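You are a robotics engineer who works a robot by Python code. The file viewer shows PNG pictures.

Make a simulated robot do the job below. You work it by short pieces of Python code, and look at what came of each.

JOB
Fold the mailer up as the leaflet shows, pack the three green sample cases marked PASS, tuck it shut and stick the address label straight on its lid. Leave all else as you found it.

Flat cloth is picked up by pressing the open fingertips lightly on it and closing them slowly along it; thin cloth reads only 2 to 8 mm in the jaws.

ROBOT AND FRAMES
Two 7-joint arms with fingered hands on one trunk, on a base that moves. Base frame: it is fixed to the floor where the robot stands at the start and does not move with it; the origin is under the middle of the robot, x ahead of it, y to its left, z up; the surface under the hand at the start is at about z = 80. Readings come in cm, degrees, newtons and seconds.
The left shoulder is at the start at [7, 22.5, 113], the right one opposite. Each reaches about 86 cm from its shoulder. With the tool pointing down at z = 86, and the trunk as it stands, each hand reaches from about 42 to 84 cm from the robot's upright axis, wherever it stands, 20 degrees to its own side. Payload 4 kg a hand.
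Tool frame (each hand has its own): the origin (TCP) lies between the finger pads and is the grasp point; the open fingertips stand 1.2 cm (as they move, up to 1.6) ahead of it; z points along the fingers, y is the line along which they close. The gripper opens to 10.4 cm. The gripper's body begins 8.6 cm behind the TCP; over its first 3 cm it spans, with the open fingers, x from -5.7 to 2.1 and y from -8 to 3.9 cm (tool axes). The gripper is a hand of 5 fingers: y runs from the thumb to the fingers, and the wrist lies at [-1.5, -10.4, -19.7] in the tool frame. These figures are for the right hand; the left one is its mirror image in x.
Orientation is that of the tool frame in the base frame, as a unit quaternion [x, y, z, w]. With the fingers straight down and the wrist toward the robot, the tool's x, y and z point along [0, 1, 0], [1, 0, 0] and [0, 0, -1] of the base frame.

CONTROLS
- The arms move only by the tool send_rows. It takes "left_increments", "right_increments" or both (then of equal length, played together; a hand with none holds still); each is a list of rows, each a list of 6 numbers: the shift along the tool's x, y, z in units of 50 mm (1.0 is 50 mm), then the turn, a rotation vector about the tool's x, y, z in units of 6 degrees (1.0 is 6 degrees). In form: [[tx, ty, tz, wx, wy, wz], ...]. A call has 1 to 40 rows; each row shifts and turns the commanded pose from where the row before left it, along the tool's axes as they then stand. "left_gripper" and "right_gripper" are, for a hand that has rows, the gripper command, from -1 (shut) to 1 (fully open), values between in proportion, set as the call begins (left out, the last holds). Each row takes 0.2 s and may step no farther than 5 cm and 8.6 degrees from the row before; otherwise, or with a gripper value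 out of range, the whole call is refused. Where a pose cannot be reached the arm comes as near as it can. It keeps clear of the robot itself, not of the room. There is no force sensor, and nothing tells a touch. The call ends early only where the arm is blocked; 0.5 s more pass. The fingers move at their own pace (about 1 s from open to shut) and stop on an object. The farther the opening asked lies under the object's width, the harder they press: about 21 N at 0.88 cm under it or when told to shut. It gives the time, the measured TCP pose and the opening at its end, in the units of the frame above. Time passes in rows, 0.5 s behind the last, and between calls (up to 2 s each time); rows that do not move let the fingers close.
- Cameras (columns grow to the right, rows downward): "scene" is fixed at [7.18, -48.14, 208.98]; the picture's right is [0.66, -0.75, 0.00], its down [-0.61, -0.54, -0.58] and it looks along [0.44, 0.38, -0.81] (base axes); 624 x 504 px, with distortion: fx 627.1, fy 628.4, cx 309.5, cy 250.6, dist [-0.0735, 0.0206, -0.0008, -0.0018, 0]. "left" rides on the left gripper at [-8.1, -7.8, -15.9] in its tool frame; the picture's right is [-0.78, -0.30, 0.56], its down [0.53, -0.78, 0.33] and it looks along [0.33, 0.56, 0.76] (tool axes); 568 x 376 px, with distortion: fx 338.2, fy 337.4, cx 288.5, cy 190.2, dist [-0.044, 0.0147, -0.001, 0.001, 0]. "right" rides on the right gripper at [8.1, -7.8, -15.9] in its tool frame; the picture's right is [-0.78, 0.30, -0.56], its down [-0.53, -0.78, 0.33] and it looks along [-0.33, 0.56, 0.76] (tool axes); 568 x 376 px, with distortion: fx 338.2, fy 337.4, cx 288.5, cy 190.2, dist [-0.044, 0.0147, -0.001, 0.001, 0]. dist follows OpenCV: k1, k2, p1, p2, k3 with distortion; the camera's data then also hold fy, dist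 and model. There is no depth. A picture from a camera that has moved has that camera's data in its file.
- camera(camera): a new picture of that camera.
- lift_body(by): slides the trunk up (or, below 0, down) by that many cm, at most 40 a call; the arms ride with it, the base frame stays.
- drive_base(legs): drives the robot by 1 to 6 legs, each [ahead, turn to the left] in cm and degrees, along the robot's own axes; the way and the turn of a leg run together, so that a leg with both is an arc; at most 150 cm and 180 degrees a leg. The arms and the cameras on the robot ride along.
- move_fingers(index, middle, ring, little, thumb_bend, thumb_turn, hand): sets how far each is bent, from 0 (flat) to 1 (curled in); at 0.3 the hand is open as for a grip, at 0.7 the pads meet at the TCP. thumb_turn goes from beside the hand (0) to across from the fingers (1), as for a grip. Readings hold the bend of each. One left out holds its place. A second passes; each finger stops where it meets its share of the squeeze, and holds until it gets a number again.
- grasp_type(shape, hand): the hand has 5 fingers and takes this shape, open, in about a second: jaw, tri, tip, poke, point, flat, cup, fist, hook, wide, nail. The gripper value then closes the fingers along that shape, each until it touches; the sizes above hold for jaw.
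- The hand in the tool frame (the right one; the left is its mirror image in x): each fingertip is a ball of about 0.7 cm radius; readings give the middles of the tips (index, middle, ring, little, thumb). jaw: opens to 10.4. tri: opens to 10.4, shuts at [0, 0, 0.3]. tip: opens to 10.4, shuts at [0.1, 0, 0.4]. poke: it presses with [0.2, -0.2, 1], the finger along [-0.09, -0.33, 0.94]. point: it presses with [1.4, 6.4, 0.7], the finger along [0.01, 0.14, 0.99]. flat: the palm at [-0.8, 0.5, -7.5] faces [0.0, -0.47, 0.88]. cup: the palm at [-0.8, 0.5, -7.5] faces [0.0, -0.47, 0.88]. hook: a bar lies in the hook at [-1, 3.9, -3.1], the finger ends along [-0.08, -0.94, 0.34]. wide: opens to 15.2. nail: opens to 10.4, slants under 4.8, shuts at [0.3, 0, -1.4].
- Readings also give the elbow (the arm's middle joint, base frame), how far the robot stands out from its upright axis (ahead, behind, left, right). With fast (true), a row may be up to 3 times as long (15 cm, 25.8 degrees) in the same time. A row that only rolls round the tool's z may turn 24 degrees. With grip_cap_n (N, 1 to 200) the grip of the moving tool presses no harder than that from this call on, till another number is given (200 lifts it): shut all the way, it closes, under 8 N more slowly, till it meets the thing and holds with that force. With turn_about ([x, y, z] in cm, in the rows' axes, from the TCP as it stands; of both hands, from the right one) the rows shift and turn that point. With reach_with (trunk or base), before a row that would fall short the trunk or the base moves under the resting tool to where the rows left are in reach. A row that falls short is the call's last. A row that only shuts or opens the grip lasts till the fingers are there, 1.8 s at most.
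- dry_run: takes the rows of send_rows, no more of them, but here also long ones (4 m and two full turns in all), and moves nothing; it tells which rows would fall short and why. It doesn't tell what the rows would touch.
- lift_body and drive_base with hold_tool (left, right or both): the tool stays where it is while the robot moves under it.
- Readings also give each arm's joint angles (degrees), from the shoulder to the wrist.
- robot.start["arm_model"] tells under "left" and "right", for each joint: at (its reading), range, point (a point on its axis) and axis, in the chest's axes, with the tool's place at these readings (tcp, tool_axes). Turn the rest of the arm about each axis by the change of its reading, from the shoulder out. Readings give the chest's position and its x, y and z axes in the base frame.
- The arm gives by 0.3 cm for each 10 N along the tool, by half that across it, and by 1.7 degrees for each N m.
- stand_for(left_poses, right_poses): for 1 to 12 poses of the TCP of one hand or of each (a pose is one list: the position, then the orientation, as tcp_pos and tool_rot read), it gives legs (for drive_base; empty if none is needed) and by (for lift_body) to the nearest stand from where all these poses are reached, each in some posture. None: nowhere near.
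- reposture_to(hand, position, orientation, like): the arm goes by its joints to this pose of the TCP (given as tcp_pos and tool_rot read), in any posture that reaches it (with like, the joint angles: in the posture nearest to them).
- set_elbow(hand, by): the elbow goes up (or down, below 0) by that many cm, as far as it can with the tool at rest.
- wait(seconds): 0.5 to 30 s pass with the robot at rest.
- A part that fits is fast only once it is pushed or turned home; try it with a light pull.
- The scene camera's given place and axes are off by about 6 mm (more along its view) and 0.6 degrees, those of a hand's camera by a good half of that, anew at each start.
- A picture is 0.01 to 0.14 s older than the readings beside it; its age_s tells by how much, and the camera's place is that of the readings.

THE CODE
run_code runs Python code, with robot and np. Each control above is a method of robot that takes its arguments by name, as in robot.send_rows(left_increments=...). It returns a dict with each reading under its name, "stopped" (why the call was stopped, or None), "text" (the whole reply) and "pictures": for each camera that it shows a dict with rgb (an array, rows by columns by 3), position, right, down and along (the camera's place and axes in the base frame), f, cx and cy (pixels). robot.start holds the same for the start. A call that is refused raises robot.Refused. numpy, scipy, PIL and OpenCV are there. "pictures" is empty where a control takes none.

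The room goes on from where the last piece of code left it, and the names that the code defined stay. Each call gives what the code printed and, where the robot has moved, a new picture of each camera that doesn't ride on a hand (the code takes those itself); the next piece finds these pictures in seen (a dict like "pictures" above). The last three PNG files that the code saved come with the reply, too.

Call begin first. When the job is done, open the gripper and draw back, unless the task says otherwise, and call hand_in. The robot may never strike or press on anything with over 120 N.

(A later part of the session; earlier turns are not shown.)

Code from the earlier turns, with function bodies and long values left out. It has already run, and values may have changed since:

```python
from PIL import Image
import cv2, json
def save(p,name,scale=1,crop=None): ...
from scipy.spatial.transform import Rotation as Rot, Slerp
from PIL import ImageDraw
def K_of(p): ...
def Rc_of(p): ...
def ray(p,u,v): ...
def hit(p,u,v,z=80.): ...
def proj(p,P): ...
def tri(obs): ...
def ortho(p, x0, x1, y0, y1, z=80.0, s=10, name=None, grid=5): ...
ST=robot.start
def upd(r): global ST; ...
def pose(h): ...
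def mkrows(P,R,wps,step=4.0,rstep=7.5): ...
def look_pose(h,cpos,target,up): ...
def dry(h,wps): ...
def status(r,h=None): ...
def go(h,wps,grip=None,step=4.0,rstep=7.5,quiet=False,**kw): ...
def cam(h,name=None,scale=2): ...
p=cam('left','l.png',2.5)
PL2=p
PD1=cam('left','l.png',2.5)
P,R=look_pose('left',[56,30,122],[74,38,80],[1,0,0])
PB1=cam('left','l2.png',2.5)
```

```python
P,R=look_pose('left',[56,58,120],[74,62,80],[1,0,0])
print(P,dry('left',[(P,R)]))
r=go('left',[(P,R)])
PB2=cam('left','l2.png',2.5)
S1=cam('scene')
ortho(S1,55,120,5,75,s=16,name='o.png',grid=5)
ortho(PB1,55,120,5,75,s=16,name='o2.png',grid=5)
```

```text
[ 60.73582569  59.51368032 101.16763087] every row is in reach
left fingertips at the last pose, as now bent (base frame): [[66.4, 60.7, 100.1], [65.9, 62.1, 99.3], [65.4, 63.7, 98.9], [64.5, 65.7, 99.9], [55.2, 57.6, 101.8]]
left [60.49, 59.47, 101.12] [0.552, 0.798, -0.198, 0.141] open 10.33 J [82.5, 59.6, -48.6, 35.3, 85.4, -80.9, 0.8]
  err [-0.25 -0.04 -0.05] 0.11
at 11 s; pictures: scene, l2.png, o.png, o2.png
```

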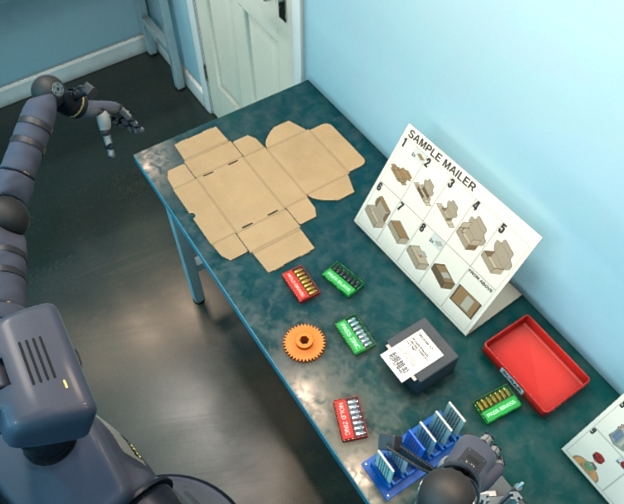

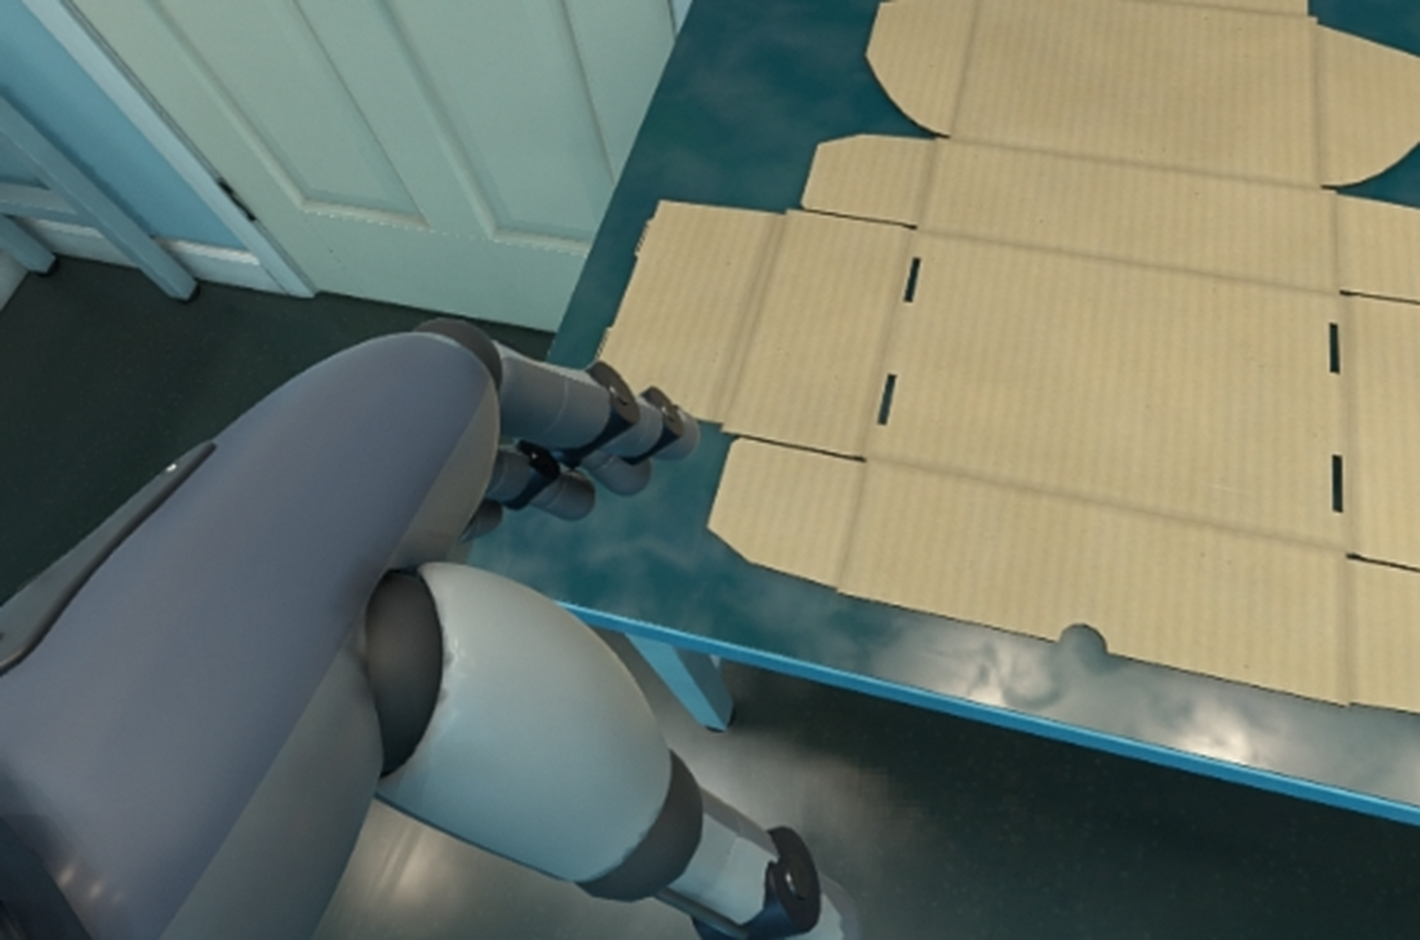

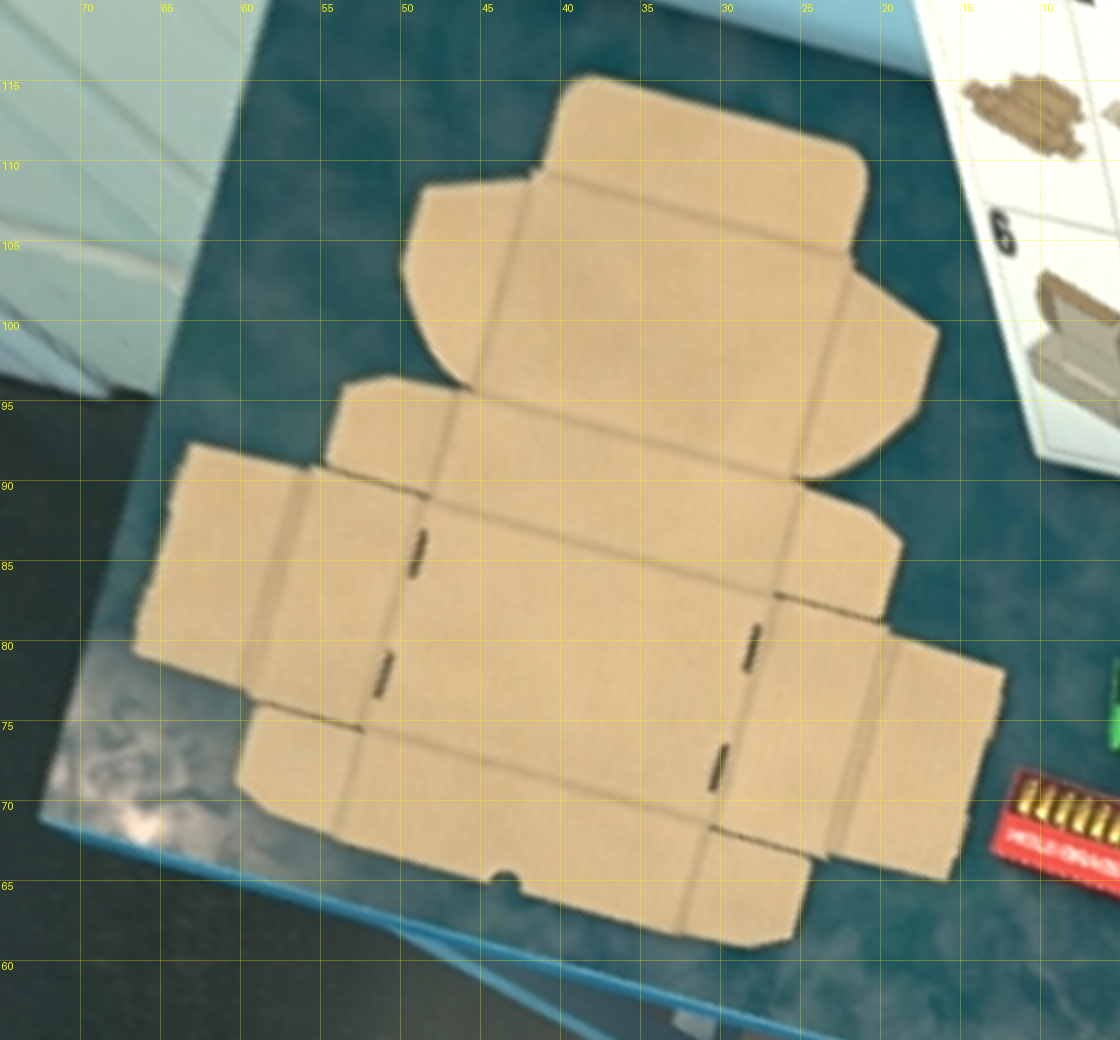

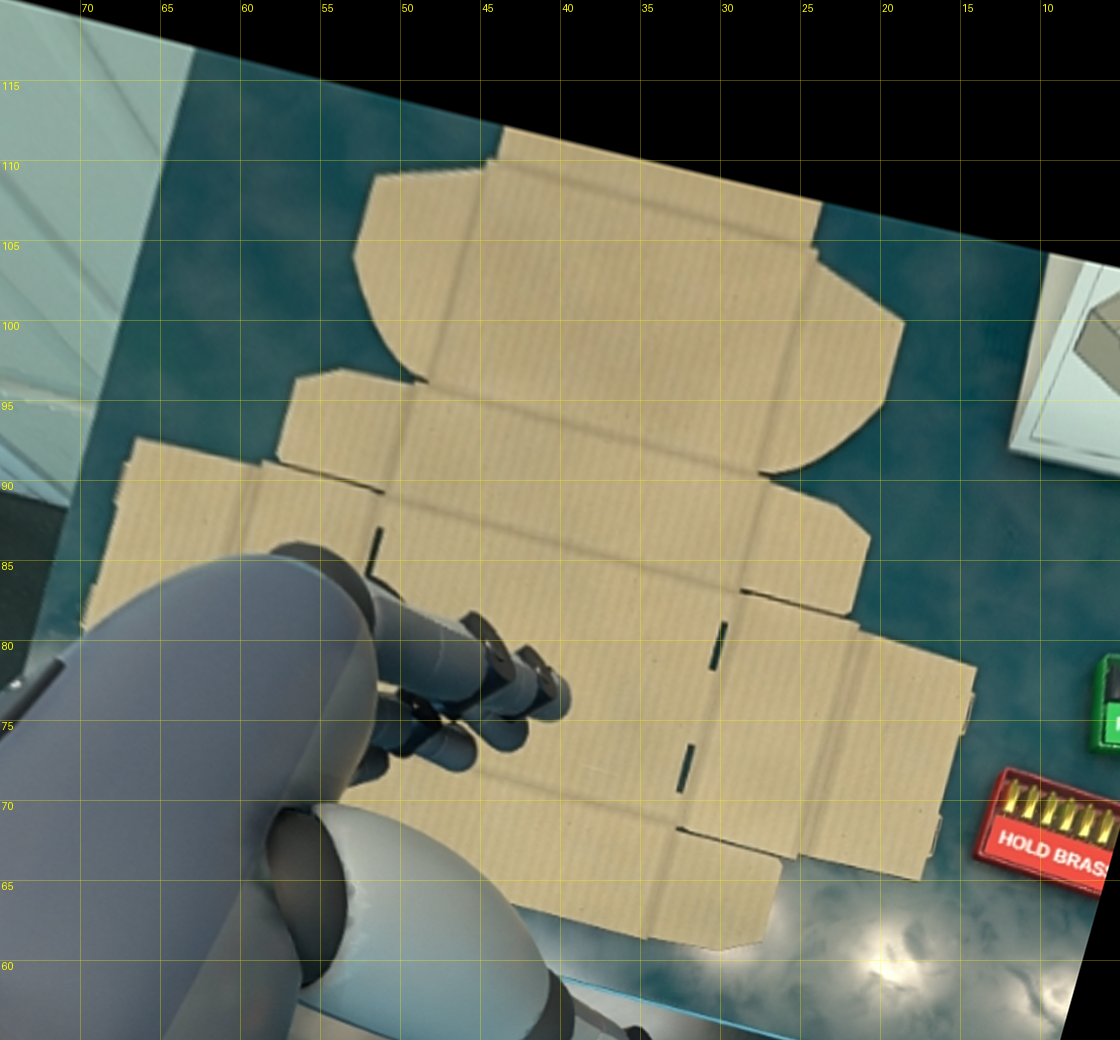

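```python
P,R=look_pose('left',[35,55,120],[60,130,30],[0,0,1])
print(P,dry('left',[(P,R)]))
r=go('left',[(P,R)])
p1=cam('left','l.png',1.5)
P,R=look_pose('left',[15,65,115],[-10,140,20],[0,0,1])
print(P,dry('left',[(P,R)]))
r=go('left',[(P,R)])
p2=cam('left','l2.png',1.5)
```

```text
[ 38.5435749   64.46788387 103.35128678] every row is in reach
left fingertips at the last pose, as now bent (base frame): [[39.5, 70.2, 104.0], [38.3, 70.5, 102.9], [36.7, 70.7, 102.2], [34.3, 70.4, 102.7], [38.8, 58.6, 102.6]]
left [38.81, 64.33, 103.26] [0.025, 0.946, 0.041, 0.322] open 10.33 J [60.4, 119.9, -65.3, 119.6, 48.6, -56.3, 123.0]
  err [ 0.27 -0.14 -0.09] 0.2
[12.29583245 74.27534346 98.08749334] every row is in reach
left fingertips at the last pose, as now bent (base frame): [[9.4, 79.6, 98.7], [8.3, 78.9, 97.6], [6.9, 78.1, 96.9], [5.2, 76.5, 97.5], [15.8, 69.8, 97.6]]
left [12.38, 74.41, 98.32] [-0.277, 0.907, 0.127, 0.291] open 10.33 J [67.6, 145.3, -90.5, 120.8, 40.4, -56.1, 139.9]
  err [0.08 0.13 0.23] 0.27
at 15 s; pictures: scene, l.png, l2.png
```

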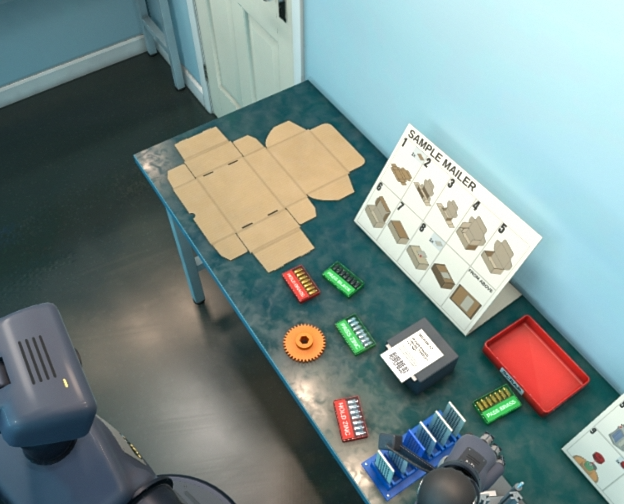

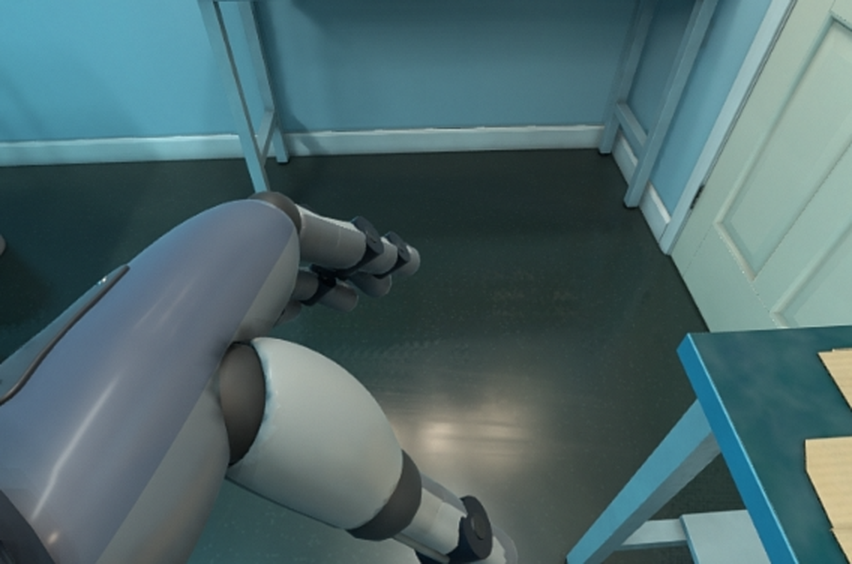

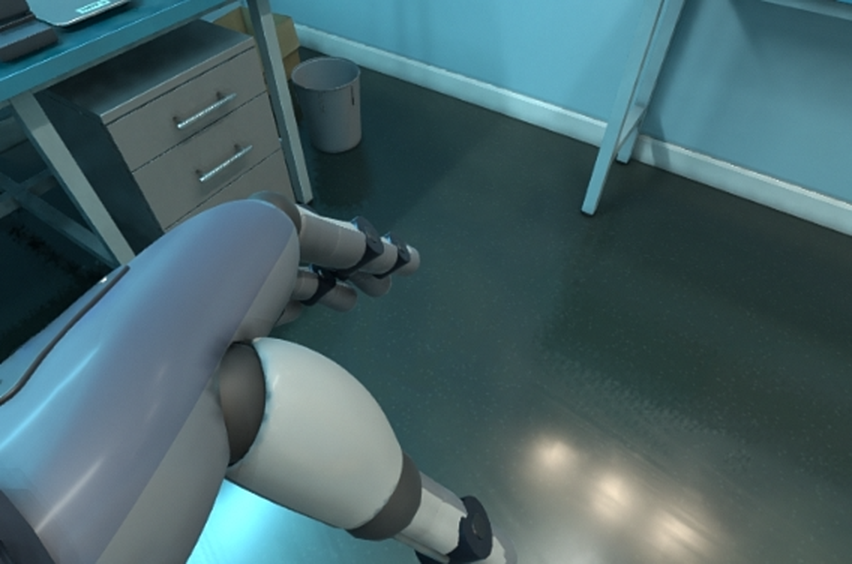

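```python
print([hit(p1,u/1.5,v/1.5,0).round(0) for u,v in ((262,190),(630,205))],[hit(p2,u/1.5,v/1.5,0).round(0) for u,v in ((590,213),(305,205))])
RD=Rot.from_matrix(np.array([[0,1,0],[1,0,0],[0,0,-1.]]))
r=go('left',[([40,55,103],Rot.from_euler('z',35,degrees=True)*RD),([50,25,103],RD)])
r=upd(robot.lift_body(by=10))
r=go('right',[([50,-25,113],RD)])
r=upd(robot.drive_base(legs=[[0,74.5],[61.5,0],[0,-90]]))
print(r['text'])
```

```text
[array([ 23., 221.,   0.]), array([151., 170.,   0.])] [array([ 25., 203.,   0.]), array([-68., 177.,   0.])]
left [50.18, 25.28, 102.71] [0.705, 0.709, 0.001, -0.001] open 10.33 J [-23.1, 134.6, 25.2, 122.2, 86.6, -44.0, 66.2]
  err [ 0.18  0.28 -0.29] 0.36
right [49.91, -24.55, 113.18] [0.707, 0.707, 0.0, -0.001] open 10.39 J [-23.6, 133.9, 27.3, 122.7, 86.5, -45.7, 66.7]
  err [-0.09  0.45  0.18] 0.11
time_s: 34.9
left_tcp_pos: [70.26, 72.26, 112.54]
left_tool_rot: [0.786, 0.618, -0.003, 0.0]
left_opening: 10.33
left_shape: jaw
left_bend: [0.3, 0.3, 0.3, 0.3, 0.3, 0.97]
left_fingertips: [[-0.6, 5.9, 0.32], [1.15, 5.95, 0.42], [2.79, 5.96, 0.03], [4.27, 5.67, -1.88], [0.0, -5.82, 0.21]]
left_joint angles: [-23.6, 133.8, 25.7, 122.2, 86.3, -44.4, 66.2]
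left_elbow: [43.67, 100.16, 144.06]
right_tcp_pos: [58.07, 23.9, 113.24]
right_tool_rot: [0.787, 0.617, -0.001, 0.0]
right_opening: 10.39
right_shape: jaw
right_bend: [0.3, 0.3, 0.3, 0.3, 0.3, 0.97]
right_fingertips: [[0.61, 5.82, 0.34], [-1.12, 5.92, 0.38], [-2.76, 5.84, 0.01], [-4.27, 5.58, -1.93], [0.0, -6.02, 0.16]]
right_joint angles: [-23.6, 133.9, 27.2, 122.7, 86.3, -45.6, 66.8]
right_elbow: [21.98, 11.16, 144.26]
trunk travel left (down, up): [-72.6, 21.4]
robot x, y, heading: [15.31, 59.51, -14.0]
stands out: [57.9, 27.0, 53.8, 53.6]
chest position: [15.31, 59.74, 123.04]
chest axes: [[0.9709, -0.2394, -0.0002], [0.2394, 0.9709, -0.0005], [0.0003, 0.0004, 1.0]]
at 35 s; pictures: scene
```

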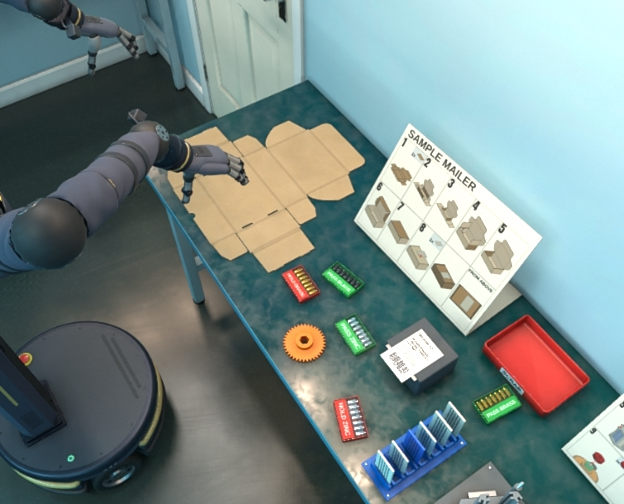

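```python
TH=-15.5
RT=Rot.from_euler('z',TH,degrees=True); OT=np.array([59.4,44.,80.])   # provisional table frame
def T2B(p): return RT.apply(np.array(p,float))+OT
def rz(a): return Rot.from_euler('z',a,degrees=True)
def rx(a): return Rot.from_euler('x',a,degrees=True)
def ry(a): return Rot.from_euler('y',a,degrees=True)
CAL=[]
def calshot(h):
    r=upd(robot.wait(seconds=0.5)); p=cam(h); p['h']=h; p['tcp']=pose(h); CAL.append(p); return p
views={'left':[([-5,12,40],[18,10,0],0),([5,5,38],[22,5,0],30),([0,-5,36],[16,3,0],-25),([12,20,34],[22,14,0],-40),([-12,0,28],[18,8,0],0)],
 'right':[([-5,-12,40],[18,-10,0],0),([5,-5,38],[22,-5,0],-30),([0,5,36],[16,-3,0],25),([12,-20,34],[22,-14,0],40),([-12,0,28],[18,-8,0],0)]}
go('right',[(T2B([-2,-38,30]),RT*RD)],quiet=True)
for c,t,a in views['left']:
    P,R=look_pose('left',T2B(c),T2B(t),(RT*rz(a)).apply([1,0,0.3]))
    print(P.round(1)); r=go('left',[(P,R)]); calshot('left')
go('left',[(T2B([-2,38,30]),RT*RD)],quiet=True)
for c,t,a in views['right']:
    P,R=look_pose('right',T2B(c),T2B(t),(RT*rz(a)).apply([1,0,0.3]))
    print(P.round(1)); r=go('right',[(P,R)]); calshot('right')
def sheet(ims,cols,name,scale=1):
    ims=[i['rgb'] if isinstance(i,dict) else np.array(i) for i in ims]
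    H=max(i.shape[0] for i in ims);W=max(i.shape[1] for i in ims); rows=-(-len(ims)//cols)
    o=np.zeros((rows*H,cols*W,3),np.uint8)
    for k,i in enumerate(ims): o[k//cols*H:k//cols*H+i.shape[0],k%cols*W:k%cols*W+i.shape[1]]=i[...,:3]
    save(o,name,scale)
sheet(CAL,3,'c.png',0.9)
```

```text
[ 63.8  53.9 101.7]
left [63.26, 53.81, 101.96] [0.655, 0.686, -0.257, 0.186] open 10.33 J [-65.5, 139.1, 51.0, 130.5, 36.1, -46.6, 145.7]
  err [-0.56 -0.14  0.24] 0.21
[70.1 44.2 99.4]
left [65.38, 51.09, 101.29] [0.596, 0.728, -0.274, 0.2] open 10.34 J [-66.2, 146.8, 50.9, 124.9, 37.7, -48.1, 157.0]
  err [-4.73  6.9   1.94] 20.27
[63.8 42.6 97.7]
left [65.49, 51.17, 101.24] [0.596, 0.728, -0.274, 0.2] open 10.34 J [-66.3, 146.8, 50.9, 124.8, 37.8, -48.0, 156.9]
  err [1.71 8.52 3.53] 36.42
[78.5 58.  94.8]
left [73.43, 55.19, 97.31] [0.763, 0.579, -0.277, 0.074] open 10.34 J [-67.0, 146.2, 41.4, 97.0, 106.4, -16.9, 59.1]
  err [-5.05 -2.81  2.56] 18.56
[59.8 47.7 92.7]
left [70.58, 53.94, 96.58] [0.752, 0.604, -0.24, 0.111] open 10.34 J [-66.5, 146.7, 41.1, 107.8, 51.6, -20.1, 115.7]
  err [10.75  6.24  3.92] 27.48
[ 58.   33.  101.5]
right [58.13, 33.03, 101.68] [0.837, 0.447, 0.248, -0.194] open 10.39 J [26.2, 50.1, -26.6, 133.1, 43.5, -77.4, 84.7]
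  err [0.09 0.05 0.17] 0.27
[68.4 38.2 99.1]
right [68.34, 38.25, 99.13] [0.897, 0.215, 0.308, -0.234] open 10.39 J [34.2, 24.4, -36.3, 116.6, 19.5, -90.1, 108.1]
  err [-0.03  0.07  0.02] 0.34
[63.9 42.6 97.6]
right [63.76, 42.59, 97.43] [0.812, 0.569, 0.034, -0.126] open 10.39 J [49.9, 24.6, -51.3, 112.0, 36.6, -98.5, 69.6]
  err [-0.1  -0.03 -0.16] 0.31
[68.6 22.  94.6]
right [68.5, 21.85, 94.69] [0.674, 0.686, 0.065, -0.265] open 10.39 J [51.4, 37.8, -35.6, 71.2, 76.1, -81.1, 9.3]
  err [-0.13 -0.11  0.12] 0.39
[57.9 40.3 92.5]
right [58.05, 40.43, 92.61] [0.838, 0.48, 0.261, -0.006] open 10.39 J [11.4, 29.9, -44.6, 132.9, -11.8, -78.3, 80.7]
  err [0.19 0.1  0.07] 0.37
at 60 s; pictures: scene, c.png
```

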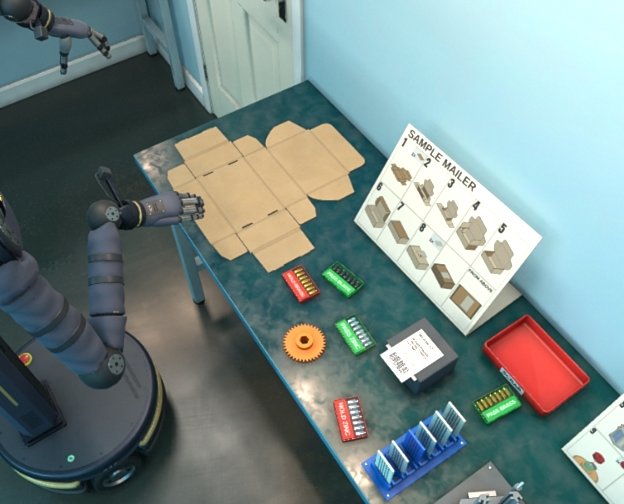

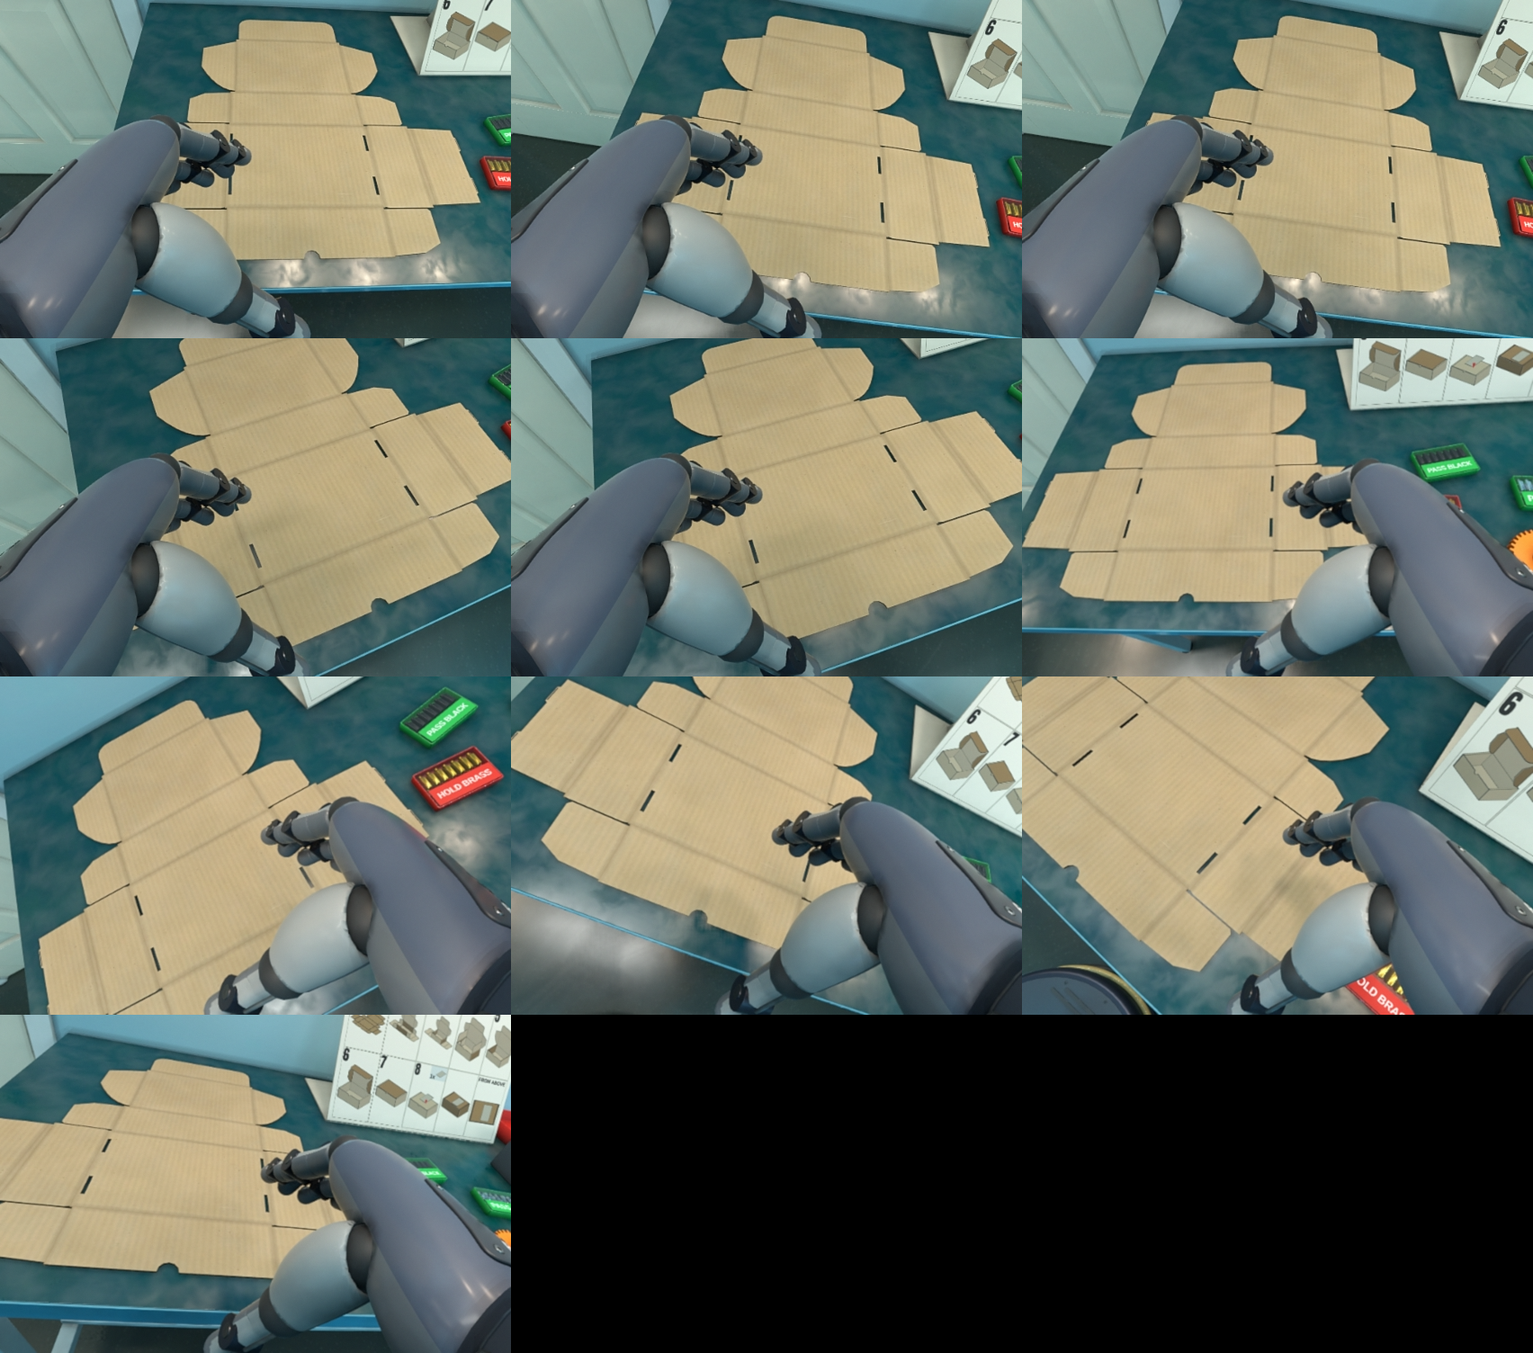

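```python
AM=robot.start['arm_model']
def fk(h,q,chest=None,full=False):
    m=AM[h]; R=np.eye(3); t=np.zeros(3); pts=[];axs=[]
    for i in range(7):
        a=np.array(m['axis'][i]);a=a/np.linalg.norm(a); p=np.array(m['point'][i])
        pts.append(R@p+t); axs.append(R@a)
        th=np.radians(q[i]-m['at'][i]); Kx=np.array([[0,-a[2],a[1]],[a[2],0,-a[0]],[-a[1],a[0],0]])
        Ri=np.eye(3)+np.sin(th)*Kx+(1-np.cos(th))*Kx@Kx
        t=R@(p-Ri@p)+t; R=R@Ri
    P=R@np.array(m['tcp'])+t; Rt=R@np.array(m['tool_axes']).T
    if chest is None: chest=(np.array(ST['chest position']),np.array(ST['chest axes']).T)
    cp,cR=chest
    P=cR@P+cp; Rt=cR@Rt
    if full: return P,Rt,np.array(pts)@cR.T+cp,np.array(axs)@cR.T
    return P,Rt
LIM=np.array(AM['left']['range'])
def ik(h,P,R,q0,chest=None,it=80,qpref=None):
    q=np.array(q0,float); Rm=R.as_matrix(); mid=LIM.mean(1); half=(LIM[:,1]-LIM[:,0])/2
    for k in range(it):
        p,Rt,pts,axs=fk(h,q,chest,True)
        e=np.r_[P-p,20*Rot.from_matrix(Rm@Rt.T).as_rotvec()]
        J=np.r_[np.cross(axs,p-pts).T,20*axs.T]
        Ji=J.T@np.linalg.inv(J@J.T+1.0*np.eye(6))
        g=-((q-mid)/half)**5*0.3 if qpref is None else np.radians(np.array(qpref)-q)*0.2
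        N=np.eye(7)-np.linalg.pinv(J)@J
        dq=np.degrees(Ji@e+(N@g if k<it-15 else 0)); s=max(1,np.abs(dq).max()/15)
        q=np.clip(q+dq/s,LIM[:,0]+1,LIM[:,1]-1)
    p,Rt=fk(h,q,chest)
    return q,np.linalg.norm(P-p),np.degrees(Rot.from_matrix(Rm@Rt.T).magnitude())
for h in ('left','right'): print(fk(h,ST[h+'_joint angles'])[0].round(2),ST[h+'_tcp_pos'],ST[h+'_joint angles'])
P=T2B([2,30,25]);R=RT*RD
q,e1,e2=ik('left',P,R,[50,50,-30,100,50,-80,60],qpref=[50,50,-30,100,50,-80,60]);print(q.round(),e1,e2)
r=upd(robot.reposture_to(hand='left',position=list(P),orientation=list(R.as_quat()),like=list(q))); status(r,'left')
```

```text
[ 67.35  81.24 109.99] [67.3, 81.2, 110.05] [-4.0, 126.4, -1.3, 128.7, 83.8, -35.7, 54.0]
[58.06 40.52 92.58] [58.06, 40.4, 92.58] [11.5, 30.0, -44.8, 132.9, -11.8, -78.3, 80.8]
[ 49.  58. -37. 126.  52. -92.  48.] 1.4210854715202004e-14 7.0523522780124585e-15
left [69.24, 72.42, 105.13] [0.794, 0.608, 0.0, 0.001] open 10.34 J [48.7, 57.4, -36.7, 126.5, 52.0, -92.1, 48.5]
at 63 s; pictures: scene
```

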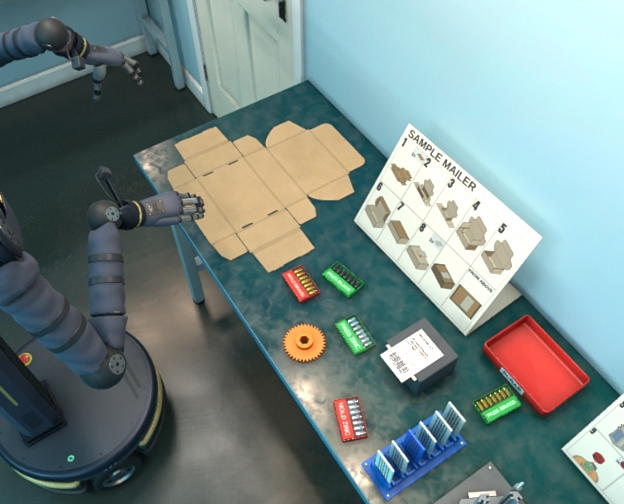

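```python
from scipy.optimize import least_squares
def plane_img(p,O,ex,ey,x0,x1,y0,y1,s):
    H=int(round((x1-x0)*s));W=int(round((y1-y0)*s))
    xs=x1-(np.arange(H)+.5)/s; ys=y1-(np.arange(W)+.5)/s
    X,Y=np.meshgrid(xs,ys,indexing='ij')
    Pw=np.array(O)+X.reshape(-1,1)*np.array(ex)+Y.reshape(-1,1)*np.array(ey)
    uv=proj(p,Pw).astype(np.float32)
    return cv2.remap(p['rgb'],uv[:,0].reshape(H,W),uv[:,1].reshape(H,W),cv2.INTER_CUBIC)
def corr(p,d):
    q=dict(p); Rc=Rc_of(p); u,_,vt=np.linalg.svd(Rc); Rc=u@vt
    q['position']=np.array(p['position'],float)+Rc.T@d[:3]
    R2=Rot.from_rotvec(np.radians(d[3:6])).as_matrix()@Rc
    q['right'],q['down'],q['along']=R2; return q
for p_ in (PB1,PB2,PD1): p_['h']='left'
S1['h']='scene'
IM=CAL+[PB1,PB2,PD1,S1]
# feature points from PB1 ortho (base frame)
def o2b(u,v): return np.array([120-v/16,75-u/16,80.])
F0=[o2b(*x) for x in [(722,625),(713,668),(690,747),(680,791),(381,528),(742,591),(679,828),(383,492),(976,667),(919,880),(782,860),(763,941),(870,537),(838,505),(904,322),(884,404),(762,473),(818,255),(490,165),(376,175),(353,257),(425,382),(297,378),(340,369),(277,458),(137,438),(855,618)]]
F0+= [hit(PB2,u/2.5,v/2.5) for u,v in [(1082,627),(864,459),(708,527),(735,438),(747,561),(891,377),(882,423),(908,300)]]
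F0=np.array(F0)
D={'left':np.zeros(6),'right':np.zeros(6),'scene':np.zeros(6)}
def chan(im):
    im=im.astype(np.float32); return cv2.GaussianBlur(im[...,0]-0.6*im[...,2],(0,0),1.0)
def patch(p,X,w,s=10): return chan(plane_img(p,X,[1,0,0],[0,1,0],-w,w,-w,w,s))
def match(F,D,srch,ss):
    obs=[]
    for j,X in enumerate(F):
        ref=PB1 if j<27 else PB2
        uv=proj(ref,F0[j])[0]; rc=corr(ref,D['left']); Xr=hit(rc,*uv,z=X[2])
        t=patch(rc,Xr,1.3)
        for i,p in enumerate(IM):
            pc=corr(p,D[p['h']]); u=proj(pc,X)[0]; H,W=p['rgb'].shape[:2]
            if not(14<u[0]<W-14 and 14<u[1]<H-14): continue
            sr=ss if p['h']=='scene' else srch
            off=np.array([0,-2.2,0]) if (p['h']=='scene' and not D['scene'].any()) else 0
            im=patch(pc,X+off,1.3+sr); m=cv2.matchTemplate(im,t,cv2.TM_CCOEFF_NORMED)
            a,b=np.unravel_index(m.argmax(),m.shape)
            if m[a,b]<0.88 or a in(0,m.shape[0]-1) or b in (0,m.shape[1]-1): continue
            da=0.5*(m[a-1,b]-m[a+1,b])/(m[a-1,b]-2*m[a,b]+m[a+1,b]); db=0.5*(m[a,b-1]-m[a,b+1])/(m[a,b-1]-2*m[a,b]+m[a,b+1])
            Y=X+off+np.array([sr-(a+da)/10,sr-(b+db)/10,0]); obs.append((i,j,*proj(pc,Y)[0]))
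    return np.array(obs)
def ba(obs,F,D,freez=False):
    I=obs[:,0].astype(int);J=obs[:,1].astype(int); n=len(F)
    def un(x):
        Fx=np.c_[x[19:19+2*n].reshape(n,2),np.full(n,x[18])]
        if freez: Fx[:,2]+=x[19+2*n:]
        return {'left':x[:6],'right':x[6:12],'scene':x[12:18]},Fx
    def res(x):
        d,Fx=un(x); out=[]
        for i,p in enumerate(IM):
            k=I==i
            if k.any(): out.append(((proj(corr(p,d[p['h']]),Fx[J[k]])-obs[k,2:])/0.5).ravel())
        out.append(x[:12]/0.35); out.append(x[12:18]/0.7); out.append((Fx-F).ravel()/5)
        return np.concatenate(out)
    x0=np.r_[D['left'],D['right'],D['scene'],F[:,2].mean(),F[:,:2].ravel()]
    if freez: x0=np.r_[x0,np.zeros(n)]
    s=least_squares(res,x0,loss='soft_l1'); print('rms px',np.median(np.abs(s.fun))*0.5*1.48,len(obs)); return un(s.x)
obs=match(F0,D,1.2,1.5); D,F=ba(obs,F0,D); print(D,F[0])
obs=match(F,D,0.6,0.8); D,F=ba(obs,F,D); print(D,F[0],np.bincount(obs[:,0].astype(int)))
D2,F2=ba(obs,F,D,True); print(D2); print(F2.round(2))
```

```text
rms px 0.29875253888819087 333
{'left': array([ 0.21847262,  0.19899557,  0.35901772, -0.44683352, -0.5807614 ,
       -0.1877819 ]), 'right': array([ 0.02205676, -0.32095691,  0.00910018, -0.30538576, -0.3177268 ,
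       -0.31201166]), 'scene': array([-0.48325241, -0.31605662, -0.65143718, -0.23850992,  0.15565203,
        0.06132564])} [80.82987634 29.16165122 80.43034891]
rms px 0.28488604963707076 333
{'left': array([ 0.21341768,  0.14544923,  0.35534304, -0.37639052, -0.58412475,
       -0.19706397]), 'right': array([ 0.05226404, -0.33579582,  0.00055793, -0.28635177, -0.30046743,
       -0.27013781]), 'scene': array([-0.438412  , -0.35560382, -0.59431246, -0.22752332,  0.16704328,
        0.10853361])} [80.88396427 29.14682392 80.4182977 ] [28 27 27 21 22 32 23 19 21 25 25 23  6 34]
rms px 0.2558747534162205 333
{'left': array([ 0.23619012,  0.2487415 ,  0.39356681, -0.49828174, -0.56264828,
       -0.21544347]), 'right': array([ 0.0608172 , -0.29527583, -0.0016712 , -0.32935681, -0.28941157,
       -0.27911472]), 'scene': array([-0.35582788, -0.15994165, -0.56772415, -0.2927972 ,  0.19441063,
        0.13878334])}
[[ 80.87  29.16  80.44]
 [ 78.16  29.73  80.41]
 [ 73.31  31.19  80.4 ]
 [ 70.59  31.82  80.39]
 [ 86.88  50.05  80.39]
 [ 82.93  27.91  80.4 ]
 [ 68.33  31.92  80.36]
 [ 89.09  49.85  80.45]
 [ 78.19  13.46  80.38]
 [ 65.02  17.11  80.27]
 [ 66.29  25.62  80.37]
 [ 61.27  26.86  80.1 ]
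 [ 86.28  19.95  80.43]
 [ 88.26  21.94  80.46]
 [ 99.55  17.73  80.49]
 [ 94.56  18.96  80.42]
 [ 90.27  26.56  80.38]
 [103.77  22.97  80.43]
 [109.3   43.18  80.47]
 [108.58  50.16  80.52]
 [103.49  51.61  80.5 ]
 [ 95.88  47.27  80.44]
 [ 96.16  55.1   80.45]
 [ 96.61  52.48  80.52]
 [ 91.26  56.36  80.41]
 [ 92.42  64.83  80.52]
 [ 81.26  20.9   80.37]
 [ 65.33  44.75  80.4 ]
 [ 74.38  53.9   80.4 ]
 [ 71.05  61.89  80.4 ]
 [ 75.93  60.47  80.44]
 [ 69.15  59.9   80.48]
 [ 79.09  52.16  80.4 ]
 [ 76.34  52.86  80.44]
 [ 83.96  50.77  80.43]]
at 63 s; pictures: none, as the robot has not moved
```

```python
D=D2
c0=(F2[5]+F2[6]+F2[7]+F2[28])/4
dx=(F2[5]-F2[6])+(F2[7]-F2[28])+(F2[0]-F2[3]); dy=F2[7]-F2[5]+F2[28]-F2[6]+F2[25]-F2[8]
ang=(np.degrees(np.arctan2(dx[1],dx[0])),np.degrees(np.arctan2(dy[1],dy[0]))-90); print(c0,ang)
def gridimg(im,x0,x1,y0,y1,s,grid,name=None):
    I=Image.fromarray(im); d=ImageDraw.Draw(I,'RGBA'); W,H=I.size
    for x in np.arange(np.ceil(x0/grid)*grid,x1,grid):
        d.line([(0,(x1-x)*s),(W,(x1-x)*s)],fill=(255,0,0,50)); d.text((2,(x1-x)*s),'%g'%x,fill=(255,255,0,255))
    for y in np.arange(np.ceil(y0/grid)*grid,y1,grid):
        d.line([((y1-y)*s,0),((y1-y)*s,H)],fill=(255,0,0,50)); d.text(((y1-y)*s+2,2),'%g'%y,fill=(255,255,0,255))
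    if name: I.save(name)
    return I
RB=rz(ang[1])
st=[]
for p in IM[:12]:
    im=plane_img(corr(p,D[p['h']]),c0,RB.apply([1,0,0]),RB.apply([0,1,0]),-20,40,-32,32,20); st.append(im)
st=np.array(st).astype(np.float32)
good=(st[...,0]-st[...,2]>25)|((st[...,1]-st[...,0]>25))
st[~good]=np.nan
import warnings; warnings.filterwarnings('ignore')
m=np.nan_to_num(np.nanmedian(st,0)).astype(np.uint8)
gridimg(m,-20,40,-32,32,20,5,'o.png')
im=plane_img(corr(PB1,D['left']),c0,RB.apply([1,0,0]),RB.apply([0,1,0]),-9,9,-29,-8,60)
gridimg(im,-9,9,-29,-8,60,1,'o2.png')
```

```text
[78.68134447 40.89593088 80.40204979] (np.float64(-15.167585819834027), np.float64(-15.51733720481488))
at 63 s; pictures: o.png, o2.png
```

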